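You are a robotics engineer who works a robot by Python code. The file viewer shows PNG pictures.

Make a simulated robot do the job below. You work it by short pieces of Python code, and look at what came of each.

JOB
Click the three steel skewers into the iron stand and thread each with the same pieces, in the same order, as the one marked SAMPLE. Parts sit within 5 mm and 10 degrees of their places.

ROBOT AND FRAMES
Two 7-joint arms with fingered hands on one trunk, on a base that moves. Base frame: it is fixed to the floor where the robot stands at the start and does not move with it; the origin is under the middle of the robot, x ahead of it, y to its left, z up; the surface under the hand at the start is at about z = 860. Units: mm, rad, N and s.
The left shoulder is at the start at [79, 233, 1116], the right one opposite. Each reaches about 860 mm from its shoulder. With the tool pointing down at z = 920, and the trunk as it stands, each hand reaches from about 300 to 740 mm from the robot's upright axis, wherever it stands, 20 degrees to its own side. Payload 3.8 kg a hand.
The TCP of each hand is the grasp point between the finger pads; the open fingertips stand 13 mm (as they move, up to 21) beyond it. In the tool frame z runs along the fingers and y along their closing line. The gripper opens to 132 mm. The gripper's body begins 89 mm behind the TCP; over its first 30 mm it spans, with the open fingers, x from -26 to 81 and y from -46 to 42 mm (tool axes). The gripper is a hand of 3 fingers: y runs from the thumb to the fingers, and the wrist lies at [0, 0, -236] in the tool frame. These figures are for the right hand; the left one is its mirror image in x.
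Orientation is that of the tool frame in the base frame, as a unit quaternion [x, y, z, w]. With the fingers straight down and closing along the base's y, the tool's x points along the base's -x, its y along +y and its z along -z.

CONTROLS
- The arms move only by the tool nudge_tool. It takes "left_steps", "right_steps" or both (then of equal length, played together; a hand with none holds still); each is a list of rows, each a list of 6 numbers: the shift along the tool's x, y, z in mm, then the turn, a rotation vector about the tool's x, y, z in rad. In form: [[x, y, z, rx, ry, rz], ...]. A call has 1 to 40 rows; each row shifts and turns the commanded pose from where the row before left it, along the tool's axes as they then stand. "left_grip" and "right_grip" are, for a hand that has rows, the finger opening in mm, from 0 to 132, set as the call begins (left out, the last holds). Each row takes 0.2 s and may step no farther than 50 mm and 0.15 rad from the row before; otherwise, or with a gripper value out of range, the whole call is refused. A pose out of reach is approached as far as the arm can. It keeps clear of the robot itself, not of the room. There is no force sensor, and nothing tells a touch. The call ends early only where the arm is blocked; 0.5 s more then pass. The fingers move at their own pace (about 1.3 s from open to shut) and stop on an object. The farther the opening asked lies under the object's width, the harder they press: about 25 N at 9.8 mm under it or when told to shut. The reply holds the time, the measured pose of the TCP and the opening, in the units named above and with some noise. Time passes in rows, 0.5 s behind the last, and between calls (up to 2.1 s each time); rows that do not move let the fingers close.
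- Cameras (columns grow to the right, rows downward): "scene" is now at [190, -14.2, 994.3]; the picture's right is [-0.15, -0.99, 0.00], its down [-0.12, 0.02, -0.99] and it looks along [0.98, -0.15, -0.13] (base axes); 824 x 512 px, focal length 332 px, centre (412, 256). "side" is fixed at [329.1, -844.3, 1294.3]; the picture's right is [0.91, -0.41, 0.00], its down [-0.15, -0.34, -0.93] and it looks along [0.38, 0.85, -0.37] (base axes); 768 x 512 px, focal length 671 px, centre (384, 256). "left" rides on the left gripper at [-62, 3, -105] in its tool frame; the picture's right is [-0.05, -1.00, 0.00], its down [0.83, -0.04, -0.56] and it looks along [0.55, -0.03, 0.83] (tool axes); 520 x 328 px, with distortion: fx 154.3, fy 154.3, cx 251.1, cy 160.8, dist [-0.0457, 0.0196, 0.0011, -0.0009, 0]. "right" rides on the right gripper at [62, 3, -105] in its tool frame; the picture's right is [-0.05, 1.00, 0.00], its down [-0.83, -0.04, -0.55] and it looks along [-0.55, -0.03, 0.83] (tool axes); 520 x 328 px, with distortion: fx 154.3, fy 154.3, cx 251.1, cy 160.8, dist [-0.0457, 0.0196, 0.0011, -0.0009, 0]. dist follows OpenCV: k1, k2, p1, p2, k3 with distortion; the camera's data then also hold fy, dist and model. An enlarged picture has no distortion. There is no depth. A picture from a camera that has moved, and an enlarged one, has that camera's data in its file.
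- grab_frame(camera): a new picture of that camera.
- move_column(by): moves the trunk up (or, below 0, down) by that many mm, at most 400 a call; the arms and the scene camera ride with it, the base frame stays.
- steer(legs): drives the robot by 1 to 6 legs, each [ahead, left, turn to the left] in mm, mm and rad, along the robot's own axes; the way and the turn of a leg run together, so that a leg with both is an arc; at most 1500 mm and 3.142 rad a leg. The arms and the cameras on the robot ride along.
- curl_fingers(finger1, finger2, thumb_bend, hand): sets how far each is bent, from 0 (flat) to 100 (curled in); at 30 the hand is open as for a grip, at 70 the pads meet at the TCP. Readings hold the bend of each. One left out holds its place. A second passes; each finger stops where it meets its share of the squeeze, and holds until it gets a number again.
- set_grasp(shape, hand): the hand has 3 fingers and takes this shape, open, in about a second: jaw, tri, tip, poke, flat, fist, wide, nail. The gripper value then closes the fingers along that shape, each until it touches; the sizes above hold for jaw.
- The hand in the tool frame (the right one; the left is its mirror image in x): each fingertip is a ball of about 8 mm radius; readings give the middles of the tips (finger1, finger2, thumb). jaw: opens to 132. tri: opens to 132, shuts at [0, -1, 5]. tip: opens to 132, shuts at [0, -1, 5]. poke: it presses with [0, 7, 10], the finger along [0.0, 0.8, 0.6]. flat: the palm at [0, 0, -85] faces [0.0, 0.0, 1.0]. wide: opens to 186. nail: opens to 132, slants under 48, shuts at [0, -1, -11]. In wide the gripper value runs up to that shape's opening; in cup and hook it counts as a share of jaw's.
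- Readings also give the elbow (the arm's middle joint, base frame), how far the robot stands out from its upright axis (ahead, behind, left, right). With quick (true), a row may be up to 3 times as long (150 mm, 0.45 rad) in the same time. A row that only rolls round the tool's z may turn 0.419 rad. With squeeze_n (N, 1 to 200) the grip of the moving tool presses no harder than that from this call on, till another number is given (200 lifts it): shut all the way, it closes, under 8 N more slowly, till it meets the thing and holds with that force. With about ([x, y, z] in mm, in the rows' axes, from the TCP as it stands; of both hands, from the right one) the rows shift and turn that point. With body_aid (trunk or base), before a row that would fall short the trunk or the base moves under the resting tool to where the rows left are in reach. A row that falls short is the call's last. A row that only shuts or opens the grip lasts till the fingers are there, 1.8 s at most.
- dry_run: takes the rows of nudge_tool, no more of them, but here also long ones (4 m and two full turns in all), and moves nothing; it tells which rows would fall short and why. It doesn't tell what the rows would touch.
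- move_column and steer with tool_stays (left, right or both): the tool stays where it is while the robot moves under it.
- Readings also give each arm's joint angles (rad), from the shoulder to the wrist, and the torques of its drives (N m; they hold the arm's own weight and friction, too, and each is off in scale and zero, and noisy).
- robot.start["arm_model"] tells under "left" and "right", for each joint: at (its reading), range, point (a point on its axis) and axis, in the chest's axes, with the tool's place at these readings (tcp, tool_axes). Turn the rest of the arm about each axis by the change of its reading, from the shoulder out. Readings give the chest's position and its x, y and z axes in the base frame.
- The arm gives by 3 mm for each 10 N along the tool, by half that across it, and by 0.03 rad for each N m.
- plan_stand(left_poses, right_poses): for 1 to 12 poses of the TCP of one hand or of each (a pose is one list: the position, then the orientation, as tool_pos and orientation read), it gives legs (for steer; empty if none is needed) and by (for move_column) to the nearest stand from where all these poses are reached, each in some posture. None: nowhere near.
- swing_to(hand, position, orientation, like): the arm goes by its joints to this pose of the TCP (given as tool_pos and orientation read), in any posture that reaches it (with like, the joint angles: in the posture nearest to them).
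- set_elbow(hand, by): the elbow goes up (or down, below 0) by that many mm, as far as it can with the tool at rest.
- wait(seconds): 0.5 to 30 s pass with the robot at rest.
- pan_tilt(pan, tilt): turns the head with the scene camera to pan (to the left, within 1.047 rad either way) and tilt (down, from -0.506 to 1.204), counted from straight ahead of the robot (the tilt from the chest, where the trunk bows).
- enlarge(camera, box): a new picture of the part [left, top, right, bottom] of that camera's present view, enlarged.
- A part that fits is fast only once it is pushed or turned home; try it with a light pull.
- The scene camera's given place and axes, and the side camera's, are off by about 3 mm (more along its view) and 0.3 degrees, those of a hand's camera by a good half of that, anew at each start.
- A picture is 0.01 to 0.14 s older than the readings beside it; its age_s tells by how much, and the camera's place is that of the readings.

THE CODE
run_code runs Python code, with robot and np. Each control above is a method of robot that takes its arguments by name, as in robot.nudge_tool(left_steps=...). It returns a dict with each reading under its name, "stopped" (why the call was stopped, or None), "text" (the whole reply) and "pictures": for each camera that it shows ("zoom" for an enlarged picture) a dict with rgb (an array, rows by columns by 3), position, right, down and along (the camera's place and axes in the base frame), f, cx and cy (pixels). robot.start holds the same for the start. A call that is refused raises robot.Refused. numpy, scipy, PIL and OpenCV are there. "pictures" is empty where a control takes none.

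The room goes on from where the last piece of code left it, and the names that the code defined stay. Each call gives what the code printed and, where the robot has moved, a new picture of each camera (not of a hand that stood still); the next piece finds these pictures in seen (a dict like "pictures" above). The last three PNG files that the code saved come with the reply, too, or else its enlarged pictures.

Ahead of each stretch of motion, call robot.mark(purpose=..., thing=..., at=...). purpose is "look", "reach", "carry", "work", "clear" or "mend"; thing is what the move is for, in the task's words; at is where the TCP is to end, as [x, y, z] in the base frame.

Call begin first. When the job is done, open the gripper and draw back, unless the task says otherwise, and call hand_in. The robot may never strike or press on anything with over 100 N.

Request:
begin()

```text
The code runs in /workdir/runs/start0.
time: 0.0
left_tool_pos: [434.4, 69.2, 1154.4]
left_orientation: [0.0, 1.0, 0.0, 0.0]
left_finger_gap: 131.8
left_shape: jaw
left_bend: [30.0, 30.0, 30.0]
left_fingertips: [[-12.4, 73.6, 4.7], [12.2, 73.1, 4.8], [0.1, -75.1, 3.6]]
left_joint angles: [2.3, 0.885, -1.009, 1.585, -1.126, 2.011, -0.188]
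left_joint torques: [13.43, 4.0, 6.92, -1.15, -0.02, 0.0, -0.03]
left_elbow: [357.4, 326.9, 1251.1]
right_tool_pos: [388.3, -318.1, 1064.6]
right_orientation: [-0.001, 1.0, 0.0, 0.0]
right_finger_gap: 132.0
right_shape: jaw
right_bend: [30.0, 30.0, 30.0]
right_fingertips: [[11.9, 74.0, 4.6], [-11.7, 74.4, 4.8], [0.1, -74.5, 4.1]]
right_joint angles: [0.183, 2.231, 0.564, 1.939, 2.239, -1.56, -0.89]
right_joint torques: [4.49, 7.14, 4.99, -2.49, 0.0, 0.01, 0.0]
right_elbow: [141.1, -486.7, 1284.7]
trunk travel left (down, up): [-400.0, 82.0]
robot x, y, heading: [-0.8, 1.9, -0.001]
stands out: [521.0, 280.0, 395.0, 567.0]
chest position: [33.7, -0.7, 1100.8]
chest axes: [[0.9148, 0.0, -0.4039], [0.0, 1.0, 0.0], [0.4039, 0.0, 0.9148]]
head pan, tilt: [-0.154, 0.126]
at 0 s; pictures: scene, right, left, side
```

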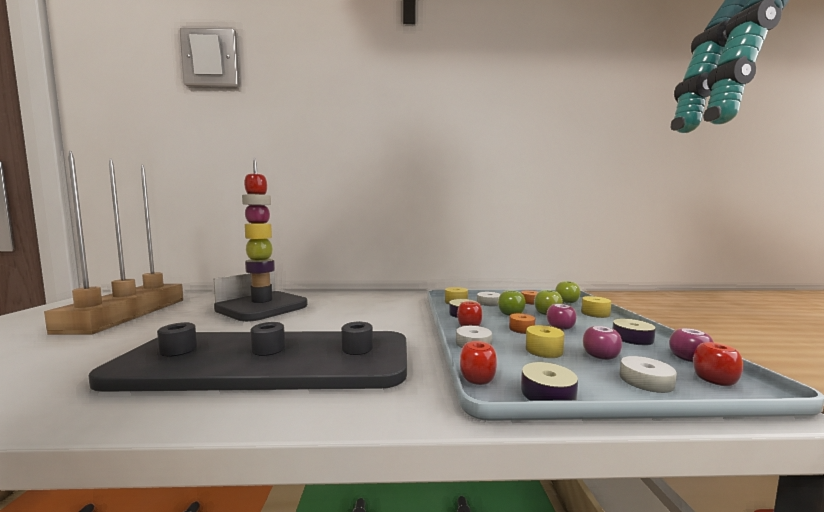

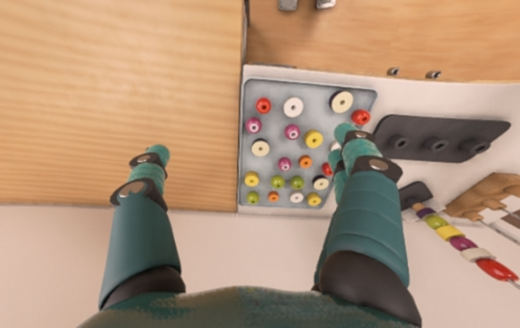

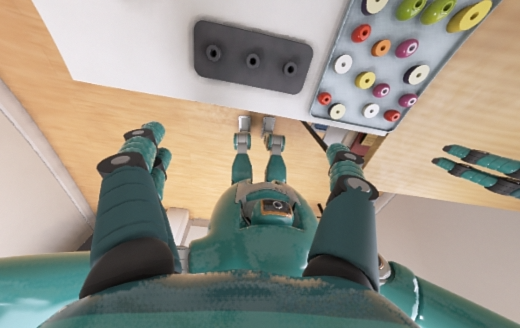

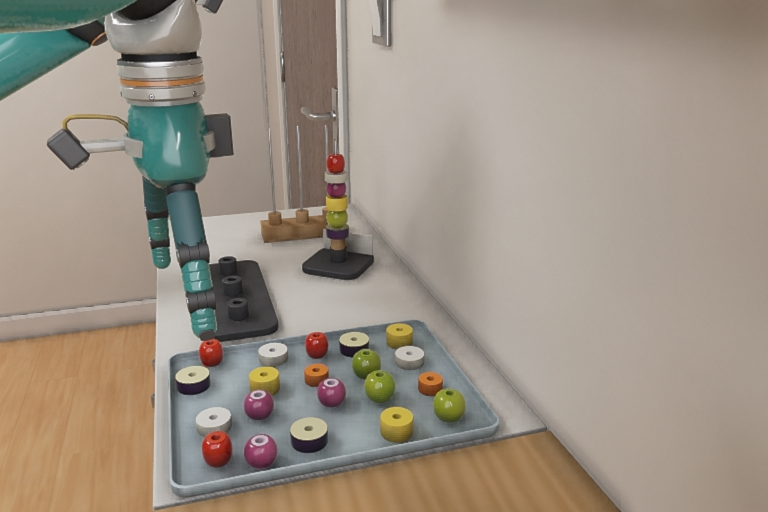

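```python
import json
print(robot.start.keys())
for k,v in robot.start.items():
    if k not in('pictures','text'): print(k, v)
for c,p in robot.start['pictures'].items():
    print(c,{k:v for k,v in p.items() if k!='rgb'})
from PIL import Image
def save(r,name,cam='zoom'):
    Image.fromarray(r['pictures'][cam]['rgb']).save(name)
z1=robot.enlarge(camera='scene',box=[190,150,330,330]); save(z1,'z1.png')
z2=robot.enlarge(camera='scene',box=[30,140,210,345]); save(z2,'z2.png')
z3=robot.enlarge(camera='scene',box=[80,290,420,410]); save(z3,'z3.png')
print({k:v for k,v in z1['pictures']['zoom'].items() if k!='rgb'}, z1['pictures']['zoom']['rgb'].shape)
```

```text
dict_keys(['stopped', 'text', 'time', 'left_tool_pos', 'left_orientation', 'left_finger_gap', 'left_shape', 'left_bend', 'left_fingertips', 'left_joint angles', 'left_joint torques', 'left_elbow', 'right_tool_pos', 'right_orientation', 'right_finger_gap', 'right_shape', 'right_bend', 'right_fingertips', 'right_joint angles', 'right_joint torques', 'right_elbow', 'trunk travel left (down, up)', 'robot x, y, heading', 'stands out', 'chest position', 'chest axes', 'head pan, tilt', 'pictures', 'arm_model'])
stopped None
time 0.0
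left_tool_pos [434.4, 69.2, 1154.4]
left_orientation [0.0, 1.0, 0.0, 0.0]
left_finger_gap 131.8
left_shape jaw
left_bend [30.0, 30.0, 30.0]
left_fingertips [[-12.4, 73.6, 4.7], [12.2, 73.1, 4.8], [0.1, -75.1, 3.6]]
left_joint angles [2.3, 0.885, -1.009, 1.585, -1.126, 2.011, -0.188]
left_joint torques [13.43, 4.0, 6.92, -1.15, -0.02, 0.0, -0.03]
left_elbow [357.4, 326.9, 1251.1]
right_tool_pos [388.3, -318.1, 1064.6]
right_orientation [-0.001, 1.0, 0.0, 0.0]
right_finger_gap 132.0
right_shape jaw
right_bend [30.0, 30.0, 30.0]
right_fingertips [[11.9, 74.0, 4.6], [-11.7, 74.4, 4.8], [0.1, -74.5, 4.1]]
right_joint angles [0.183, 2.231, 0.564, 1.939, 2.239, -1.56, -0.89]
right_joint torques [4.49, 7.14, 4.99, -2.49, 0.0, 0.01, 0.0]
right_elbow [141.1, -486.7, 1284.7]
trunk travel left (down, up) [-400.0, 82.0]
robot x, y, heading [-0.8, 1.9, -0.001]
stands out [521.0, 280.0, 395.0, 567.0]
chest position [33.7, -0.7, 1100.8]
chest axes [[0.9148, 0.0, -0.4039], [0.0, 1.0, 0.0], [0.4039, 0.0, 0.9148]]
head pan, tilt [-0.154, 0.126]
arm_model {'left': {'at': [2.30069, 0.88453, -1.00897, 1.58493, -1.12486, 2.00992, -0.18919], 'range': [[-1.15192, 2.96706], [-0.40143, 2.56563], [-2.56563, 2.56563], [0.03491, 2.51327], [-2.86234, 2.86234], [-2.00713, 2.00713], [-3.00197, 3.00197]], 'point': [[20.0, 173.9, 0.0], [35.2, 232.9, 32.5], [95.3, 268.0, 99.6], [235.4, 323.7, 270.2], [252.2, 249.4, 334.5], [249.0, 69.6, 427.3], [271.2, 69.6, 377.0]], 'axis': [[0.0, -0.9553, -0.2955], [-0.6668, -0.2202, 0.712], [-0.6215, -0.3629, -0.6943], [0.7834, -0.2959, -0.5466], [0.0159, 0.8887, -0.4583], [0.8985, 0.1884, 0.3966], [-0.4039, 0.0006, 0.9148]], 'slides': [False, False, False, False, False, False, False], 'tcp': [344.5, 69.5, 211.1], 'tool_axes': [[-0.9148, -0.0003, -0.4039], [-0.0001, 1.0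, -0.0007], [0.4039, -0.0006, -0.9148]]}, 'right': {'at': [0.18256, 2.23053, 0.56461, 1.93819, 2.23873, -1.5612, -0.88959], 'range': [[-1.15192, 2.96706], [-0.40143, 2.56563], [-2.56563, 2.56563], [0.03491, 2.51327], [-2.86234, 2.86234], [-2.00713, 2.00713], [-3.00197, 3.00197]], 'point': [[20.0, -173.9, 0.0], [23.7, -242.8, 0.3], [17.5, -319.4, 59.1], [25.0, -487.2, 212.7], [99.0, -445.0, 264.6], [243.4, -317.5, 326.4], [265.7, -317.4, 276.2]], 'axis': [[0.0, -0.9553, 0.2955], [-0.9834, -0.0537, -0.1735], [-0.0639, -0.7919, 0.6073], [-0.6697, 0.4852, 0.5622], [0.7134, 0.6305, 0.3058], [0.5766, -0.7762, 0.2551], [0.4051, 0.0004, -0.9143]], 'slides': [False, False, False, False, False, False, False], 'tcp': [339.1, -317.3, 110.4], 'tool_axes': [[-0.9143, -0.001, -0.4051], [-0.0011, 1.0, 0.0], [0.4051, 0.0004, -0.9143]]}}
scene {'position': array([190. , -14.2, 994.3]), 'right': array([-0.1537, -0.9881,  0.    ]), 'down': array([-0.1243,  0.0193, -0.9921]), 'along': array([ 0.9803, -0.1525, -0.1258]), 'f': 332.5, 'cx': 412.0, 'cy': 256.0, 'age_s': 0.031}
right {'position': array([ 327. , -314.1, 1170. ]), 'right': array([ 5.130e-02,  9.987e-01, -3.000e-04]), 'down': array([ 0.8301, -0.0424,  0.5561]), 'along': array([ 0.5554, -0.0287, -0.8311]), 'f': 154.3, 'cx': 251.1, 'cy': 160.8, 'fy': 154.3, 'dist': array([-0.0457,  0.0196,  0.0011, -0.0009,  0.    ]), 'model': 'radial', 'age_s': 0.051}
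left {'position': array([ 495.5,   72.4, 1260.2]), 'right': array([ 5.390e-02, -9.985e-01, -8.000e-04]), 'down': array([-0.8306, -0.0453,  0.555 ]), 'along': array([-0.5542, -0.0293, -0.8318]), 'f': 154.3, 'cx': 251.1, 'cy': 160.8, 'fy': 154.3, 'dist': array([-0.0457,  0.0196,  0.0011, -0.0009,  0.    ]), 'model': 'radial', 'age_s': 0.036}
side {'position': array([ 329.1, -844.3, 1294.3]), 'right': array([ 0.9123, -0.4096,  0.    ]), 'down': array([-0.1524, -0.3395, -0.9282]), 'along': array([ 0.3802,  0.8467, -0.3722]), 'f': 671.3, 'cx': 384.0, 'cy': 256.0, 'age_s': 0.055}
{'position': array([190. , -14.2, 994.3]), 'right': array([-0.1537, -0.9881,  0.    ]), 'down': array([-0.1243,  0.0193, -0.9921]), 'along': array([ 0.9803, -0.1525, -0.1258]), 'f': 945.7, 'cx': 844.4, 'cy': 301.5, 'age_s': 0.031} (512, 824, 3)
at 0 s; pictures: z1.png, z2.png, z3.png
```

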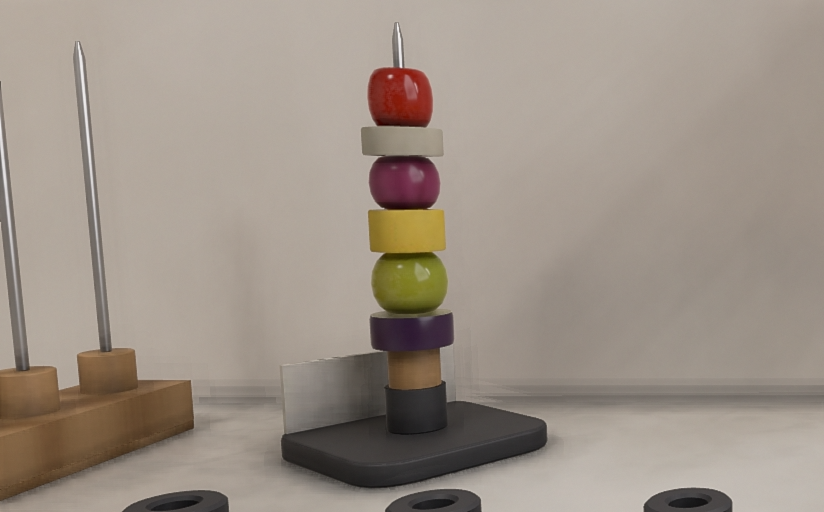

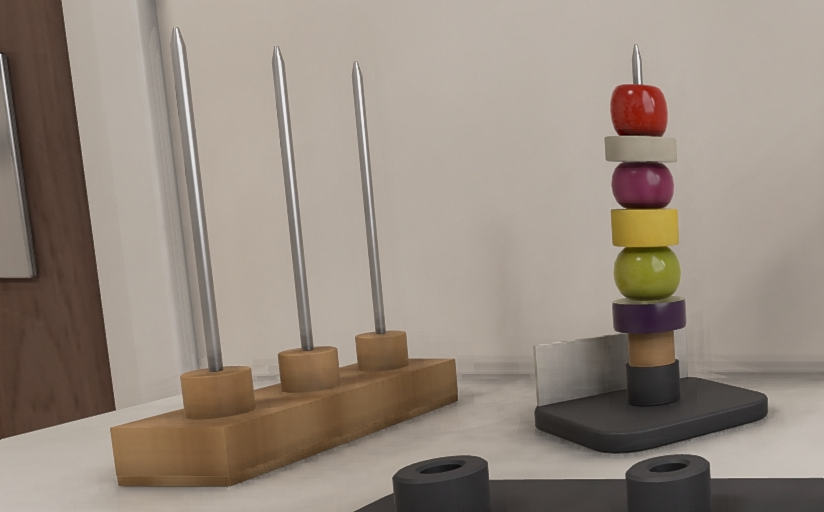

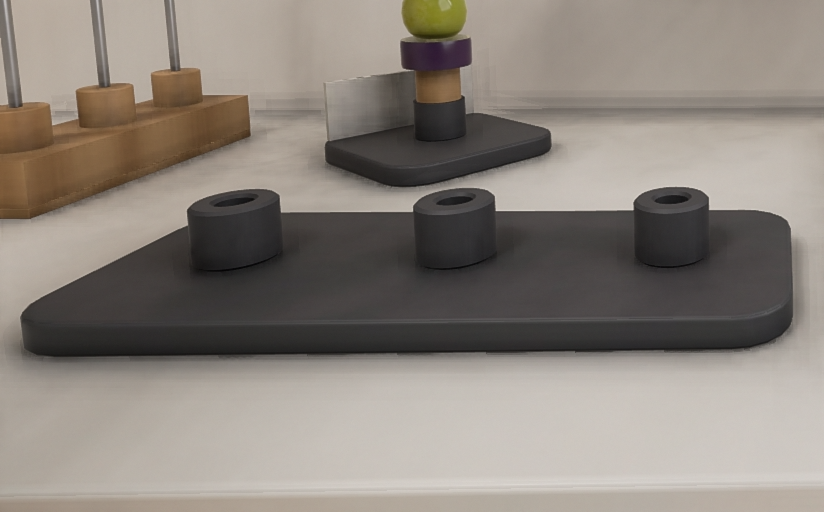

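```python
s1=robot.enlarge(camera='side',box=[240,110,400,290]); save(s1,'z1.png')
s2=robot.enlarge(camera='side',box=[160,305,510,505]); save(s2,'z2.png')
s3=robot.enlarge(camera='side',box=[180,240,300,345]); save(s3,'z3.png')
```

```text
at 0 s; pictures: z1.png, z2.png, z3.png
```

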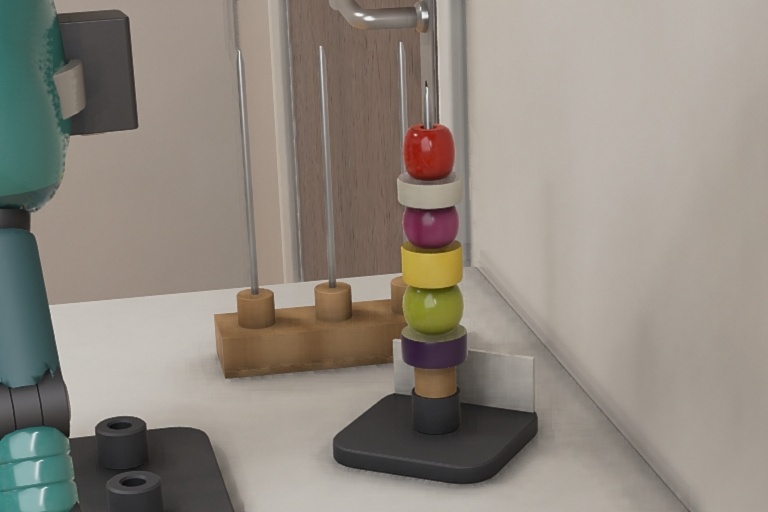

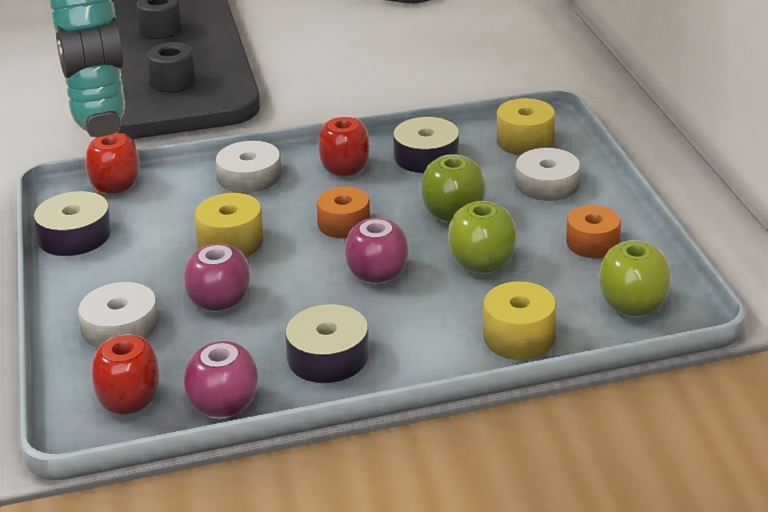

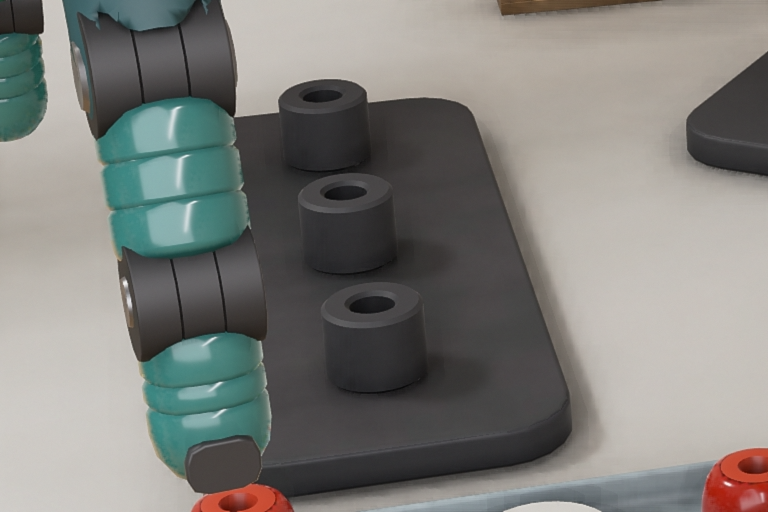

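```python
import cv2
from scipy.spatial.transform import Rotation as Rot
Z={}
def zoom(cam,box,name,show=True):
    r=robot.enlarge(camera=cam,box=box); p=r['pictures']['zoom']; Z[name]=p
    if show: Image.fromarray(p['rgb']).save(name+'.png')
    return p
def ray(p,u,v):
    if 'dist' in p and p.get('dist') is not None:
        K=np.array([[p['f'],0,p['cx']],[0,p.get('fy',p['f']),p['cy']],[0,0,1]])
        x,y=cv2.undistortPoints(np.array([[[u,v]]],float),K,np.array(p['dist'],float)).ravel()
    else:
        x=(u-p['cx'])/p['f']; y=(v-p['cy'])/p['f']
    d=np.array(p['along'])+x*np.array(p['right'])+y*np.array(p['down'])
    return np.array(p['position'],float), d/np.linalg.norm(d)
def proj(p,X):
    d=np.array(X,float)-np.array(p['position'])
    x,y,z=d@p['right'],d@p['down'],d@p['along']
    x/=z;y/=z
    if 'dist' in p and p.get('dist') is not None:
        k1,k2,p1,p2,k3=p['dist']; r2=x*x+y*y
        s=1+k1*r2+k2*r2*r2+k3*r2**3
        x,y=x*s+2*p1*x*y+p2*(r2+2*x*x), y*s+p1*(r2+2*y*y)+2*p2*x*y
    return np.array([p['cx']+p['f']*x,p['cy']+p.get('fy',p['f'])*y])
def tri(*rays):
    A=np.zeros((3,3));b=np.zeros(3)
    for o,d in rays:
        M=np.eye(3)-np.outer(d,d);A+=M;b+=M@o
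    X=np.linalg.solve(A,b)
    return X,[float(np.linalg.norm(np.cross(X-o,d))) for o,d in rays]
def onz(p,u,v,z):
    o,d=ray(p,u,v); return o+d*(z-o[2])/d[2]
np.set_printoptions(precision=1,suppress=True,linewidth=160)
Z['sc_samp']=z1['pictures']['zoom'];Z['sc_sk']=z2['pictures']['zoom'];Z['sc_st']=z3['pictures']['zoom']
Z['sd_sk']=s1['pictures']['zoom'];Z['sd_tray']=s2['pictures']['zoom'];Z['sd_st']=s3['pictures']['zoom']
zoom('scene',[425,270,625,410],'sc_t1');zoom('scene',[570,275,770,405],'sc_t2');zoom('left',[180,0,330,110],'lf_st')
for n,(a,b) in {'s1':((234,200),(322,95)),'s2':((455,199),(346,192)),'s3':((672,198),(372,303))}.items():
    print(n,tri(ray(Z['sc_st'],*a),ray(Z['sd_st'],*b)))
for n,(a,b) in {'tip1':((177,28),(239,50)),'tip2':((276,47),(322,45)),'tip3':((356,62),(401,41)),'samp':((636,44),(427,81)),'b1':((216,371),(255,293)),'b2':((308,350),(333,287))}.items():
    print(n,tri(ray(Z['sc_sk'],*a),ray(Z['sd_sk'],*b)))
```

```text
s1 (array([504.9, 149.4, 895.1]), [0.8033723613549792, 0.8033723613548948])
s2 (array([495.2,  69.9, 894.7]), [0.8679843534601328, 0.8679843534600559])
s3 (array([485. ,  -9.6, 894.5]), [1.0300745740560426, 1.030074574056237])
tip1 (array([ 625.7,  303.2, 1065.1]), [1.7588031292653057, 1.7588031292653554])
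tip2 (array([ 676.7,  297.3, 1065.1]), [1.815489078976107, 1.8154890789760556])
tip3 (array([ 725.6,  289.1, 1065. ]), [2.0339718742522495, 2.0339718742524155])
samp (array([ 683.5,  127.1, 1073.4]), [3.2649256167090237, 3.264925616709232])
b1 (array([625.8, 304.5, 908.7]), [1.334845290508776, 1.3348452905086745])
b2 (array([675.7, 297. , 908.4]), [1.2106375165984926, 1.2106375165984988])
at 0 s; pictures: sc_t1.png, sc_t2.png, lf_st.png
```

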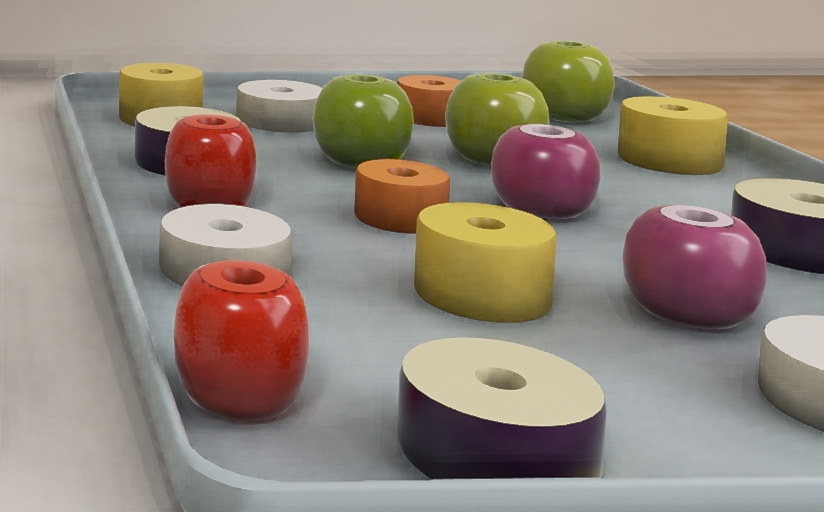

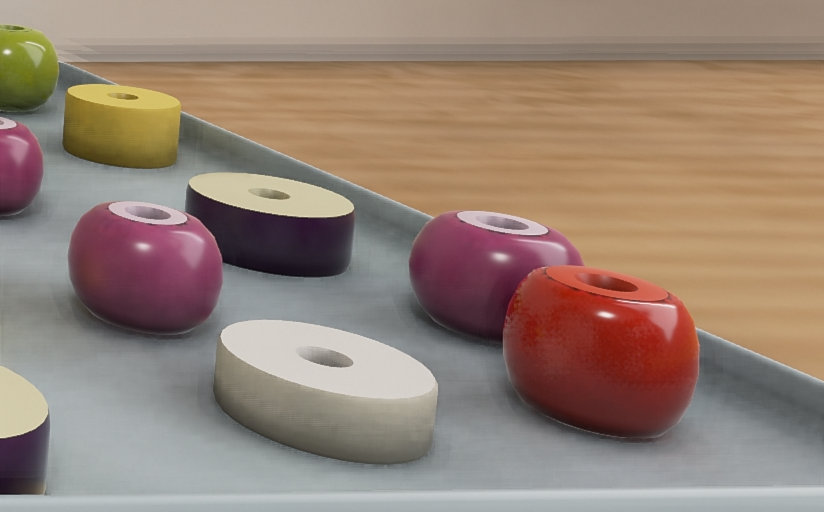

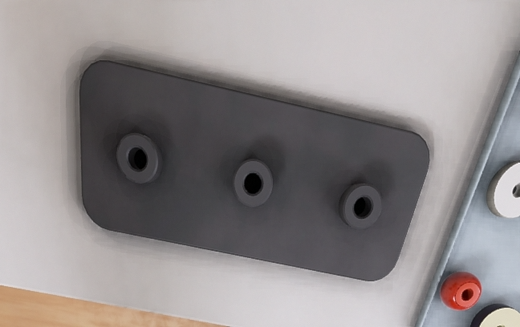

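```python
zoom('right',[225,65,395,215],'rt_tray');zoom('side',[30,20,290,345],'sd_hand');zoom('left',[300,0,500,140],'lf_tray')
obs={'R1':((110,140),'sc_t1',(243,276)),'W1':((255,157),'sc_t1',(225,225)),'R2':((343,124),'sc_t1',(212,121)),'Y3':((526,109),'sc_t1',(162,71)),
'W3':((548,162),'sc_t1',(281,89)),'A1':((71,210),'sc_t1',(501,378)),'Y1':((228,210),'sc_t1',(486,223)),'O1':((343,198),'sc_t1',(402,172)),
'G1':((453,162),'sc_t1',(364,78)),'G2':((483,210),'sc_t1',(497,76)),'O2':((594,218),'sc_t1',(432,82)),'G3':((636,250),'sc_t1',(569,43)),
'P1':((216,254),'sc_t1',(696,215)),'P2':((376,228),'sc_t1',(547,131)),'W2':((117,303),'sc_t2',(324,356)),'R3':((124,347),'sc_t2',(607,282)),
'P3':((219,354),'sc_t2',(502,222)),'A3':((326,328),'sc_t2',(268,193)),'Y2':((519,302),'sc_t1',(674,107))}
P0={}
for n,(a,c,b) in obs.items():
    X,e=tri(ray(Z['sd_tray'],*a),ray(Z[c],*b));P0[n]=X;print(n,X,round(e[0],1))
P0['A2']=onz(Z['sd_tray'],426,132,P0['A1'][2]);print(P0['A2'])
for n in P0: print(n,proj(Z['rt_tray'],P0[n]),proj(Z['lf_tray'],P0[n]))
```

```text
R1 [ 429.8 -104.1  892.7] 1.2
W1 [ 504.8 -126.7  875.9] 1.4
R2 [ 553.5 -139.   892.2] 1.4
Y3 [ 660.9 -153.9  884.5] 2.4
W3 [ 651.8 -201.7  876.9] 1.9
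A1 [ 400.4 -147.2  880.3] 0.7
Y1 [ 474.  -187.   883.8] 1.0
O1 [ 534.  -194.1  879.1] 1.7
G1 [ 591.7 -208.4  895. ] 1.6
G2 [ 587.5 -257.6  894.6] 1.3
O2 [ 647.2 -265.1  878.3] 1.7
G3 [ 640.1 -320.9  894.3] 1.6
P1 [ 456.1 -233.3  889.8] 1.0
P2 [ 535.1 -243.4  889.4] 1.3
W2 [ 407.  -234.6  876.9] 0.7
R3 [ 400.4 -290.5  891.6] 1.0
P3 [ 437.9 -309.5  889.4] 0.9
A3 [ 490.5 -297.7  879.3] 1.0
Y2 [ 577.6 -321.3  883.2] 1.4
[ 602.  -144.2  880.3]
R1 [380.5 119.1] [ 98.9 232.8]
W1 [320.8 186.4] [142.5 144. ]
R2 [304.2 233.8] [192.2  72.6]
Y3 [269.2 296.8] [ 285.6 -139.4]
W3 [230.9 288.7] [ 335.  -104.2]
A1 [332.3  82.7] [124.5 261.4]
Y1 [270.  165.5] [195.8 186.8]
O1 [251.6 214.1] [233.6 108.9]
G1 [235.3 264.2] [310.4  11.1]
G2 [192.2 262.9] [369.1  24.1]
O2 [181.8 288.8] [419.9 -87.2]
G3 [138.3 296.2] [517.7 -76.7]
P1 [225.2 153.2] [237.3 211.1]
P2 [207.4 222.4] [299.8 110.3]
W2 [226.3  95.1] [204.7 258.8]
R3 [163.7  95.3] [262.2 271.8]
P3 [142.3 138.3] [300.5 235.2]
A3 [155.2 183.3] [315.1 173.7]
Y2 [135.6 251.7] [421.1  51.2]
A2 [285.4 260. ] [219.6  -8.4]
at 0 s; pictures: rt_tray.png, sd_hand.png, lf_tray.png
```

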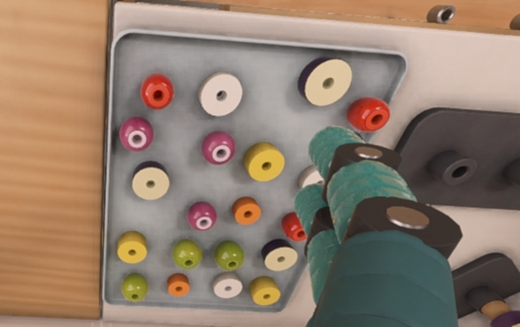

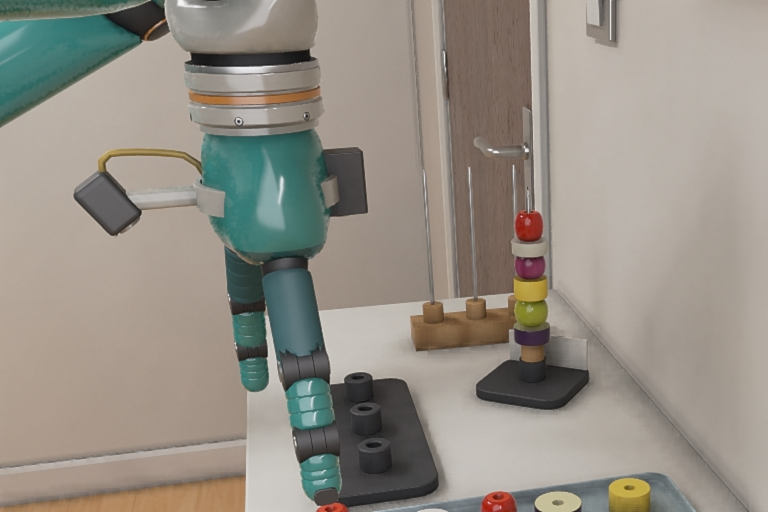

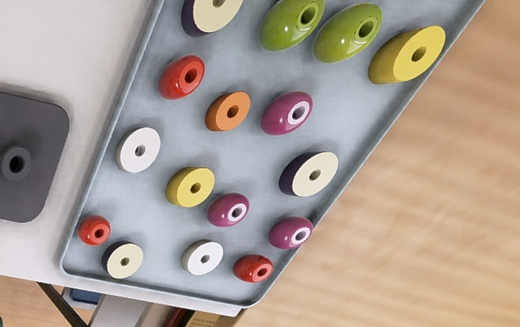

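```python
from scipy.optimize import least_squares
OBS=[]  # (cam, picture, point, uv, sigma_px)
def add(cam,pn,d,sig=1.2):
    for n,uv in d.items(): OBS.append((cam,pn,n,np.array(uv,float),sig))
for n,(a,c,b) in obs.items():
    add('side','sd_tray',{n:a});add('scene',c,{n:b})
add('side','sd_tray',{'A2':(426,132)})
add('scene','sc_t2',{'P1':(148,212),'Y2':(122,96)})
add('right','rt_tray',dict(R3=(158,95),W2=(221,95),A1=(328,82),R1=(376,118),P3=(137,138),P1=(220,153),Y1=(266,165),A3=(150,183),O1=(247,213),P2=(202,222),Y2=(130,250),G2=(187,261),G1=(231,262),A2=(281,258),G3=(133,294),O2=(178,287),W3=(227,287),Y3=(265,295)))
add('left','lf_tray',dict(R1=(97,233),A1=(124,261),W2=(204,258),R3=(261,272),P3=(300,235),P1=(236,212),Y1=(196,188),W1=(141,150),O1=(231,112),P2=(298,114),R2=(191,76),A3=(314,175),Y2=(419,54),G1=(308,14),G2=(367,27)))
add('left','lf_st',dict(s1=(138,159),s2=(253,183),s3=(362,207)))
add('scene','sc_st',dict(s1=(234,200),s2=(455,199),s3=(672,198)));add('side','sd_st',dict(s1=(322,95),s2=(346,192),s3=(372,303)))
add('scene','sc_sk',dict(tip1=(177,28),tip2=(276,47),tip3=(356,62),samp=(636,44),b1=(216,371),b2=(308,350)))
add('side','sd_sk',dict(tip1=(239,50),tip2=(322,45),tip3=(401,41),samp=(427,81),b1=(255,293),b2=(333,287)))
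CAMS=['scene','side','left','right']
SIG={'scene':[3,3,4.5,.0052,.0052,.0052],'side':[3,3,4.5,.0052,.0052,.0052],'left':[1.7,1.7,2.5,.003,.003,.003],'right':[1.7,1.7,2.5,.003,.003,.003]}
ERR={c:np.zeros(6) for c in CAMS}
def corr(p,cam,e=None):
    e=ERR[cam] if e is None else e
    R=np.array([p['right'],p['down'],p['along']],float).T
    U,_,Vt=np.linalg.svd(R);R=U@Vt
    q=dict(p);q['position']=np.array(p['position'])+R@e[:3]
    R2=R@Rot.from_rotvec(e[3:]).as_matrix()
    q['right'],q['down'],q['along']=R2.T
    return q
PT={}
def bundle(verbose=True,extra=None):
    names=sorted({o[2] for o in OBS})
    x0=[ERR[c]/SIG[c] for c in CAMS]
    for n in names:
        if n not in PT: PT[n]=tri(*[ray(corr(Z[o[1]],o[0]),*o[3]) for o in OBS if o[2]==n])[0]
        x0.append(PT[n])
    x0=np.concatenate(x0)
    def un(x): return {c:x[6*i:6*i+6]*SIG[c] for i,c in enumerate(CAMS)},{n:x[24+3*i:27+3*i] for i,n in enumerate(names)}
    def f(x):
        E,P=un(x);cache={}
        r=[x[:24]]
        for c,pn,n,uv,s in OBS:
            if pn not in cache: cache[pn]=corr(Z[pn],c,E[c])
            r.append((proj(cache[pn],P[n])-uv)/s)
        if extra: r.append(extra(E,P))
        return np.concatenate(r)
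    s=least_squares(f,x0,loss='soft_l1',f_scale=2)
    E,P=un(s.x);ERR.update(E);PT.update(P)
    r=s.fun[24:24+2*len(OBS)].reshape(-1,2)
    if verbose:
        print('rms',np.sqrt((r**2).mean()))
        for o,e in zip(OBS,r):
            if np.hypot(*e)>2.2: print('  ',o[1],o[2],e*o[4])
        for c in CAMS: print(c,ERR[c][:3],ERR[c][3:]*1000)
    return s
def flat(E,P):
    r=[]
    for k in 'RWYAGP':
        zs=np.array([P[k+str(i)][2] for i in(1,2,3)]);r+=list((zs-zs.mean())/0.3)
    for g in(['s1','s2','s3'],['tip1','tip2','tip3']):
        zs=np.array([P[i][2] for i in g]);r+=list((zs-zs.mean())/0.3)
    return np.array(r)
s=bundle(extra=flat)
for n in sorted(PT): print(n,PT[n])
print(np.linalg.norm(PT['s1']-PT['s2']),np.linalg.norm(PT['s3']-PT['s2']))
```

```text
rms 0.5019788525234818
   sd_tray W1 [-2.7 -0.6]
scene [ 0.8  1.5 -0.9] [ 4.3  2.3 -3.4]
side [ 1.4  0.8 -0.1] [-3.8 -1.5  4.4]
left [ 0.8  0.2 -2.1] [-0.8 -0.1  1.6]
right [ 1.4 -0.5 -0.3] [-2.1  1.1 -1.6]
A1 [ 399.7 -149.4  879.3]
A2 [ 599.7 -148.4  879.2]
A3 [ 489.6 -300.7  879.2]
G1 [ 590.8 -211.2  894.2]
G2 [ 586.5 -260.5  894.2]
G3 [ 638.5 -324.   894.2]
O1 [ 532.7 -196.7  878.2]
O2 [ 645.7 -268.   878. ]
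P1 [ 455.3 -236.2  889.1]
P2 [ 533.9 -246.3  889.1]
P3 [ 437.1 -312.7  889.1]
R1 [ 428.9 -106.2  891.3]
R2 [ 552.5 -141.5  891.3]
R3 [ 399.4 -293.7  891.2]
W1 [ 502.5 -128.7  875.6]
W2 [ 406.4 -237.5  876.1]
W3 [ 650.5 -204.5  876. ]
Y1 [ 473.2 -189.6  883.2]
Y2 [ 576.5 -324.3  883.1]
Y3 [ 659.5 -156.8  883.3]
b1 [624.4 301.4 906.5]
b2 [674.2 293.8 906.3]
s1 [503.8 147.2 893.2]
s2 [494.2  67.8 893.1]
s3 [484.1 -11.6 893.1]
samp [ 682.6  125.  1071.3]
tip1 [ 625.   301.3 1062.5]
tip2 [ 675.9  295.3 1062.5]
tip3 [ 724.6  286.8 1062.5]
79.97043339551563 79.97895179264752
at 0 s; pictures: none, as the robot has not moved
```

```python
def C(n,cam=None):
    cam=cam or {'sc':'scene','sd':'side','lf':'left','rt':'right'}[n[:2]]
    return corr(Z[n],cam)
def on_axis(p,u,v,xy):
    # point of ray nearest to the vertical line at xy : returns z and signed lateral offset
    o,d=ray(p,u,v);h=d[:2];t=((np.array(xy[:2])-o[:2])@h)/(h@h);X=o+t*d
    n=np.array([h[1],-h[0]])/np.linalg.norm(h)
    return round(X[2],1),round((X[:2]-xy[:2])@n,2)
p=C('sc_samp');S=PT['samp']
for n,pts in dict(tip=[(397,22)],rod=[(393,55),(403,55)],red=[(368,95),(433,95),(400,68)],white=[(362,140),(443,140),(402,127),(402,156)],purple=[(369,183),(440,183)],yel=[(369,230),(445,230),(407,209),(407,253)],green=[(372,283),(447,283)],aub=[(370,330),(453,330),(370,315),(371,346)],collar=[(389,365),(440,365),(389,386)],sock=[(386,405),(446,405),(387,429)]).items():
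    print(n,[on_axis(p,*q,S) for q in pts])
p=C('sc_sk')
print('collar1',[on_axis(p,*q,PT['b1']) for q in [(181,374),(252,369),(185,414),(256,410),(208,360),(221,360),(172,45),(186,45)]])
p=C('sc_st')
print('sock',[on_axis(p,*q,PT['s3']) for q in [(634,200),(709,200),(636,256),(707,256),(655,198),(690,198)]])
p=C('sc_t1')
print('R1',[on_axis(p,*q,PT['R1']) for q in [(175,335),(309,335),(220,276),(266,276)]])
print('Y1',[on_axis(p,*q,PT['Y1']) for q in [(416,215),(556,233),(415,290),(553,305),(467,222),(505,224)]])
print('A1',[on_axis(p,*q,PT['A1']) for q in [(401,365),(606,400),(399,435),(476,376),(527,381)]])
print('W1',[on_axis(p,*q,PT['W1']) for q in [(161,224),(292,230),(160,266),(207,225),(243,225)]])
p=C('sd_tray')
for n,pts in dict(A3=[(286,327),(368,329),(287,360),(368,359)],W2=[(79,305),(157,300),(80,326)],Y2=[(483,301),(556,302),(484,340)],G3=[(599,278),(670,278)],P3=[(184,380),(258,380)],R3=[(92,375),(159,375)]).items():
    print(n,[on_axis(p,*q,PT[n]) for q in pts])
# tray rim
pr=C('rt_tray')
print('rim',tri(ray(C('sd_tray'),22,172),ray(C('sc_t1'),195,465)))
for z in (872,876):
  print(z,[onz(pr,*q,z) for q in [(125,33),(395,52),(112,50),(104,295),(112,308),(280,311),(408,68),(380,130)]])
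  print(z,[onz(p,*q,z) for q in [(17,185),(35,163),(555,91),(577,97),(744,305),(730,328),(50,461),(21,440)]])
sd=corr(robot.start['pictures']['side'],'side')
print('wall',[onz(sd,*q,860) for q in [(545,430),(352,205),(155,510),(157,325)]])
zoom('scene',[40,270,190,340],'sc_rack');zoom('side',[300,215,385,285],'sd_samp')
```

```text
tip [(np.float64(1070.0), np.float64(0.24))]
rod [(np.float64(1054.4), np.float64(-2.25)), (np.float64(1054.7), np.float64(2.11))]
red [(np.float64(1035.0), np.float64(-13.98)), (np.float64(1036.2), np.float64(14.56)), (np.float64(1048.4), np.float64(0.5))]
white [(np.float64(1013.7), np.float64(-17.64)), (np.float64(1014.6), np.float64(18.11)), (np.float64(1020.4), np.float64(0.03)), (np.float64(1006.5), np.float64(-0.65))]
purple [(np.float64(993.4), np.float64(-15.7)), (np.float64(993.5), np.float64(15.81))]
yel [(np.float64(970.8), np.float64(-16.86)), (np.float64(970.2), np.float64(17.07)), (np.float64(980.8), np.float64(0.34)), (np.float64(959.2), np.float64(-0.69))]
green [(np.float64(945.0), np.float64(-16.87)), (np.float64(943.7), np.float64(16.83))]
aub [(np.float64(922.0), np.float64(-18.93)), (np.float64(919.7), np.float64(18.58)), (np.float64(929.4), np.float64(-18.55)), (np.float64(914.1), np.float64(-18.89))]
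collar [(np.float64(904.0), np.float64(-11.43)), (np.float64(902.2), np.float64(11.75)), (np.float64(893.4), np.float64(-11.95))]
sock [(np.float64(884.0), np.float64(-13.76)), (np.float64(881.4), np.float64(13.64)), (np.float64(871.8), np.float64(-13.92))]
collar1 [(np.float64(906.9), np.float64(-11.47)), (np.float64(905.6), np.float64(12.27)), (np.float64(888.2), np.float64(-11.76)), (np.float64(885.6), np.float64(12.06)), (np.float64(912.1), np.float64(-2.21)), (np.float64(911.5), np.float64(2.09)), (np.float64(1054.6), np.float64(-1.79)), (np.float64(1055.2), np.float64(2.64))]
sock [(np.float64(893.3), np.float64(-13.89)), (np.float64(891.8), np.float64(13.71)), (np.float64(871.7), np.float64(-13.63)), (np.float64(869.9), np.float64(12.73)), (np.float64(893.5), np.float64(-6.24)), (np.float64(892.8), np.float64(6.65))]
R1 [(np.float64(877.0), np.float64(-14.08)), (np.float64(879.8), np.float64(14.28)), (np.float64(890.9), np.float64(-4.75)), (np.float64(891.8), np.float64(4.94))]
Y1 [(np.float64(883.2), np.float64(-17.44)), (np.float64(883.1), np.float64(16.7)), (np.float64(862.3), np.float64(-16.8)), (np.float64(863.8), np.float64(17.04)), (np.float64(882.7), np.float64(-4.68)), (np.float64(883.5), np.float64(4.56))]
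A1 [(np.float64(879.0), np.float64(-18.83)), (np.float64(879.3), np.float64(18.71)), (np.float64(863.9), np.float64(-18.59)), (np.float64(878.9), np.float64(-4.58)), (np.float64(879.7), np.float64(4.74))]
W1 [(np.float64(874.7), np.float64(-17.8)), (np.float64(875.5), np.float64(18.1)), (np.float64(862.4), np.float64(-17.84)), (np.float64(875.0), np.float64(-5.04)), (np.float64(875.7), np.float64(4.83))]
A3 [(np.float64(881.8), np.float64(-18.3)), (np.float64(876.8), np.float64(18.95)), (np.float64(863.6), np.float64(-18.88)), (np.float64(860.0), np.float64(18.35))]
W2 [(np.float64(879.3), np.float64(-17.53)), (np.float64(874.5), np.float64(18.15)), (np.float64(867.6), np.float64(-18.32))]
Y2 [(np.float64(883.5), np.float64(-17.03)), (np.float64(883.3), np.float64(17.05)), (np.float64(861.5), np.float64(-16.71))]
G3 [(np.float64(877.1), np.float64(-17.41)), (np.float64(879.6), np.float64(16.77))]
P3 [(np.float64(878.8), np.float64(-15.99)), (np.float64(873.0), np.float64(15.74))]
R3 [(np.float64(880.5), np.float64(-14.38)), (np.float64(873.9), np.float64(13.84))]
rim (array([384.1, -82.8, 872.9]), [2.6288179882697, 2.6288179882696805])
872 [array([ 355.1, -318.8,  872. ]), array([380., -96., 872.]), array([ 367. , -330.3,  872. ]), array([ 661.8, -364.9,  872. ]), array([ 688.4, -356.4,  872. ]), array([ 706. , -124.2,  872. ]), array([393.2, -80. , 872. ]), array([447.7, -83.3, 872. ])]
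872 [array([378.1, -98.9, 872. ]), array([390.6, -78.5, 872. ]), array([ 695.6, -122.7,  872. ]), array([ 704.3, -135.4,  872. ]), array([ 679.4, -357.5,  872. ]), array([ 663.5, -369.9,  872. ]), array([ 360.6, -329.6,  872. ]), array([ 351.4, -311.5,  872. ])]
876 [array([ 354.7, -318.7,  876. ]), array([379.3, -98.9, 876. ]), array([ 366.4, -330. ,  876. ]), array([ 657.3, -364.2,  876. ]), array([ 683.5, -355.8,  876. ]), array([ 700.9, -126.7,  876. ]), array([392.3, -83.1, 876. ]), array([446.1, -86.3, 876. ])]
876 [array([ 377.6, -105.9,  876. ]), array([390. , -85.8, 876. ]), array([ 692.1, -129.6,  876. ]), array([ 700.7, -142.1,  876. ]), array([ 676. , -362.1,  876. ]), array([ 660.3, -374.4,  876. ]), array([ 360.3, -334.5,  876. ]), array([ 351.2, -316.6,  876. ])]
wall [array([ 721. , -381.8,  860. ]), array([823.1, 422. , 860. ]), array([ 334.6, -332.5,  860. ]), array([379.7,  32.1, 860. ])]
at 0 s; pictures: sc_rack.png, sd_samp.png
```

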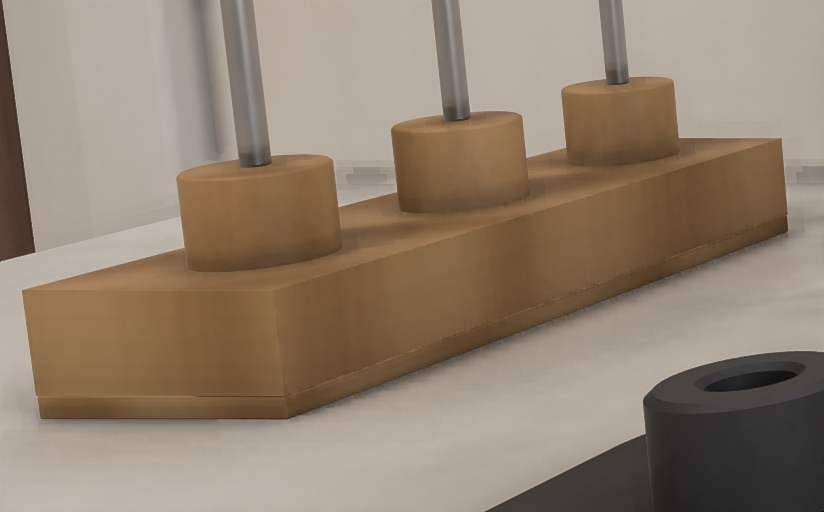

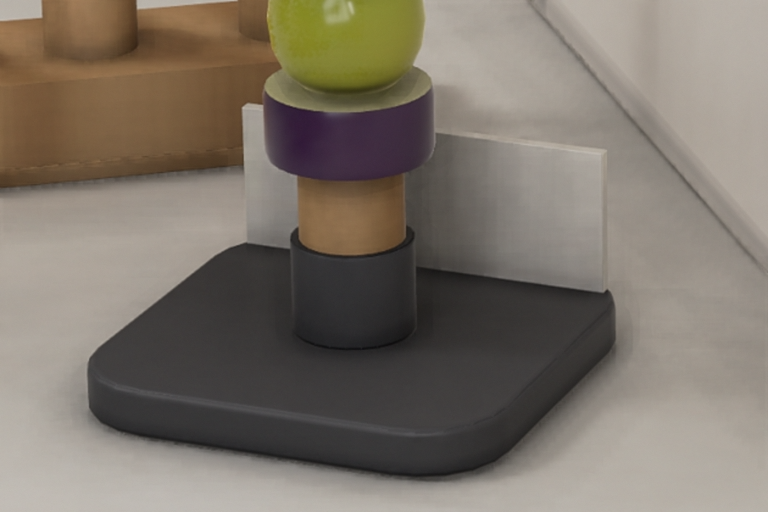

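```python
from scipy.interpolate import CubicSpline, PchipInterpolator
from scipy.spatial.transform import Slerp
CMD={'left':(np.array(robot.start['left_tool_pos']),Rot.from_quat([0,1,0,0])),'right':(np.array(robot.start['right_tool_pos']),Rot.from_quat([0,1,0,0]))}
def Rside(deg,tilt=0):
    a=np.radians(deg);z=np.array([np.cos(a),np.sin(a),0]);x=np.array([0,0,-1.]);y=np.cross(z,x)
    return Rot.from_matrix(np.array([x,y,z]).T)*Rot.from_rotvec([0,np.radians(tilt),0])
def Rdown(deg): return Rot.from_rotvec([0,0,np.radians(deg)])*Rot.from_quat([0,1,0,0])
def rows_from(poses,start):
    p,R=start;rows=[]
    for q,S in poses:
        rows.append(list(R.inv().apply(q-p))+list((R.inv()*S).as_rotvec()));p,R=np.array(q,float),S
    return [[float(v) for v in r] for r in rows]
def bez(P,t):
    P=[np.array(p,float) for p in P]
    while len(P)>1: P=[a*(1-t)+b*t for a,b in zip(P,P[1:])]
    return P[0]
def curve(start,ctrl,R1=None,vmax=40,wmax=0.13,rot=(0,1),ease=0.6):
    # bezier from start through control points; turn between the shares rot of the way
    p0,R0=start;R1=R0 if R1 is None else R1
    T=np.linspace(0,1,200);X=np.array([bez([p0]+list(ctrl),t) for t in T])
    L=np.r_[0,np.cumsum(np.linalg.norm(np.diff(X,axis=0),axis=1))]+T*1e-6
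    rv=(R0.inv()*R1).as_rotvec()
    for n in range(1,80):
        u=np.arange(1,n+1)/n;s=(1-ease)*u+ease*(u*u*(3-2*u))
        out=[(np.array([np.interp(si*L[-1],L,X[:,k]) for k in range(3)]),R0*Rot.from_rotvec(rv*np.clip((si-rot[0])/(rot[1]-rot[0]),0,1))) for si in s]
        r=np.array(rows_from(out,start))
        if np.linalg.norm(r[:,:3],axis=1).max()<=vmax and np.linalg.norm(r[:,3:],axis=1).max()<=wmax: return out
def line(start,p1,R1=None,vmax=20,ease=0.0,**k): return curve(start,[p1],R1,vmax=vmax,ease=ease,**k)
LAST={}
def go(hand,poses,grip=None,quiet=False,**kw):
    rows=rows_from(poses,CMD[hand]);a={hand+'_steps':rows}
    if grip is not None:a[hand+'_grip']=float(grip)
    r=robot.nudge_tool(**a,**kw);CMD[hand]=(np.array(poses[-1][0],float),poses[-1][1]);LAST['r']=r
    if not quiet or r['stopped']: rep(hand,r,len(rows))
    return r
def rep(hand,r,n=0):
    p,R=CMD[hand];Rm=Rot.from_quat(r[hand+'_orientation'])
    print(f"t={r['time']} rows={n} stop={r['stopped']} pos",np.array(r[hand+'_tool_pos']),'err',np.array(r[hand+'_tool_pos'])-p,'mrad',(Rm*R.inv()).as_rotvec()*1000,'gap',r[hand+'_finger_gap'],'tips',r[hand+'_fingertips'])
def dry(hand,poses,start=None):
    return robot.dry_run(**{hand+'_steps':rows_from(poses,start or CMD[hand])})
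G=np.array([0,-0.5,5.0]); ZG=957
RP=Rside(-25);RS=Rside(-40)
k1=np.r_[(PT['b1'][:2]+PT['tip1'][:2])/2,ZG]
pre=k1-RP.apply(G+[0,0,40])
path=curve(CMD['left'],[[470,230,1100],pre-RP.apply([0,0,70])+[0,0,10],pre],RP,rot=(0,0.92))
print(len(path),pre)
d=dry('left',path);print(d['text'])
tail=[(k1-RP.apply(G),RP),(k1-RP.apply(G)+[0,0,45],RP),(PT['s3']+[0,0,110],RS),(PT['s3']+[0,0,70],RS),(np.r_[PT['tip3'][:2],ZG],RP),(PT['s1']+[0,0,70],RS)]
print(dry('left',path+tail)['text'])
print(robot.grab_frame(camera='left').keys())
```

```text
18 [584.1 320.8 957. ]
left hand would fall short: row 13, 14, 15, 16, 17, 18 (row 13: joint 3, 5 at its end (1 is at the shoulder); short by 12.0 mm and 0.052 rad; another posture of the arm reaches the last pose; with body_aid the robot looks for a place from which the rows are in reach)
left fingertips at the last pose, as now bent (base frame): [[619.0, 386.0, 969.0], [619.0, 386.0, 945.0], [556.0, 251.0, 957.0]]
left hand would fall short: row 13, 14, 15, 16, 17, 18, 19, 20, 21, 22, 23, 24 (row 13: joint 3, 5 at its end (1 is at the shoulder); short by 12.0 mm and 0.052 rad; another posture of the arm reaches the last pose; with body_aid the robot looks for a place from which the rows are in reach)
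left fingertips at the last pose, as now bent (base frame): [[555.0, 201.0, 975.0], [555.0, 201.0, 951.0], [458.0, 87.0, 963.0]]
dict_keys(['stopped', 'text', 'taken', 'pictures'])
at 0 s; pictures: scene, side
```

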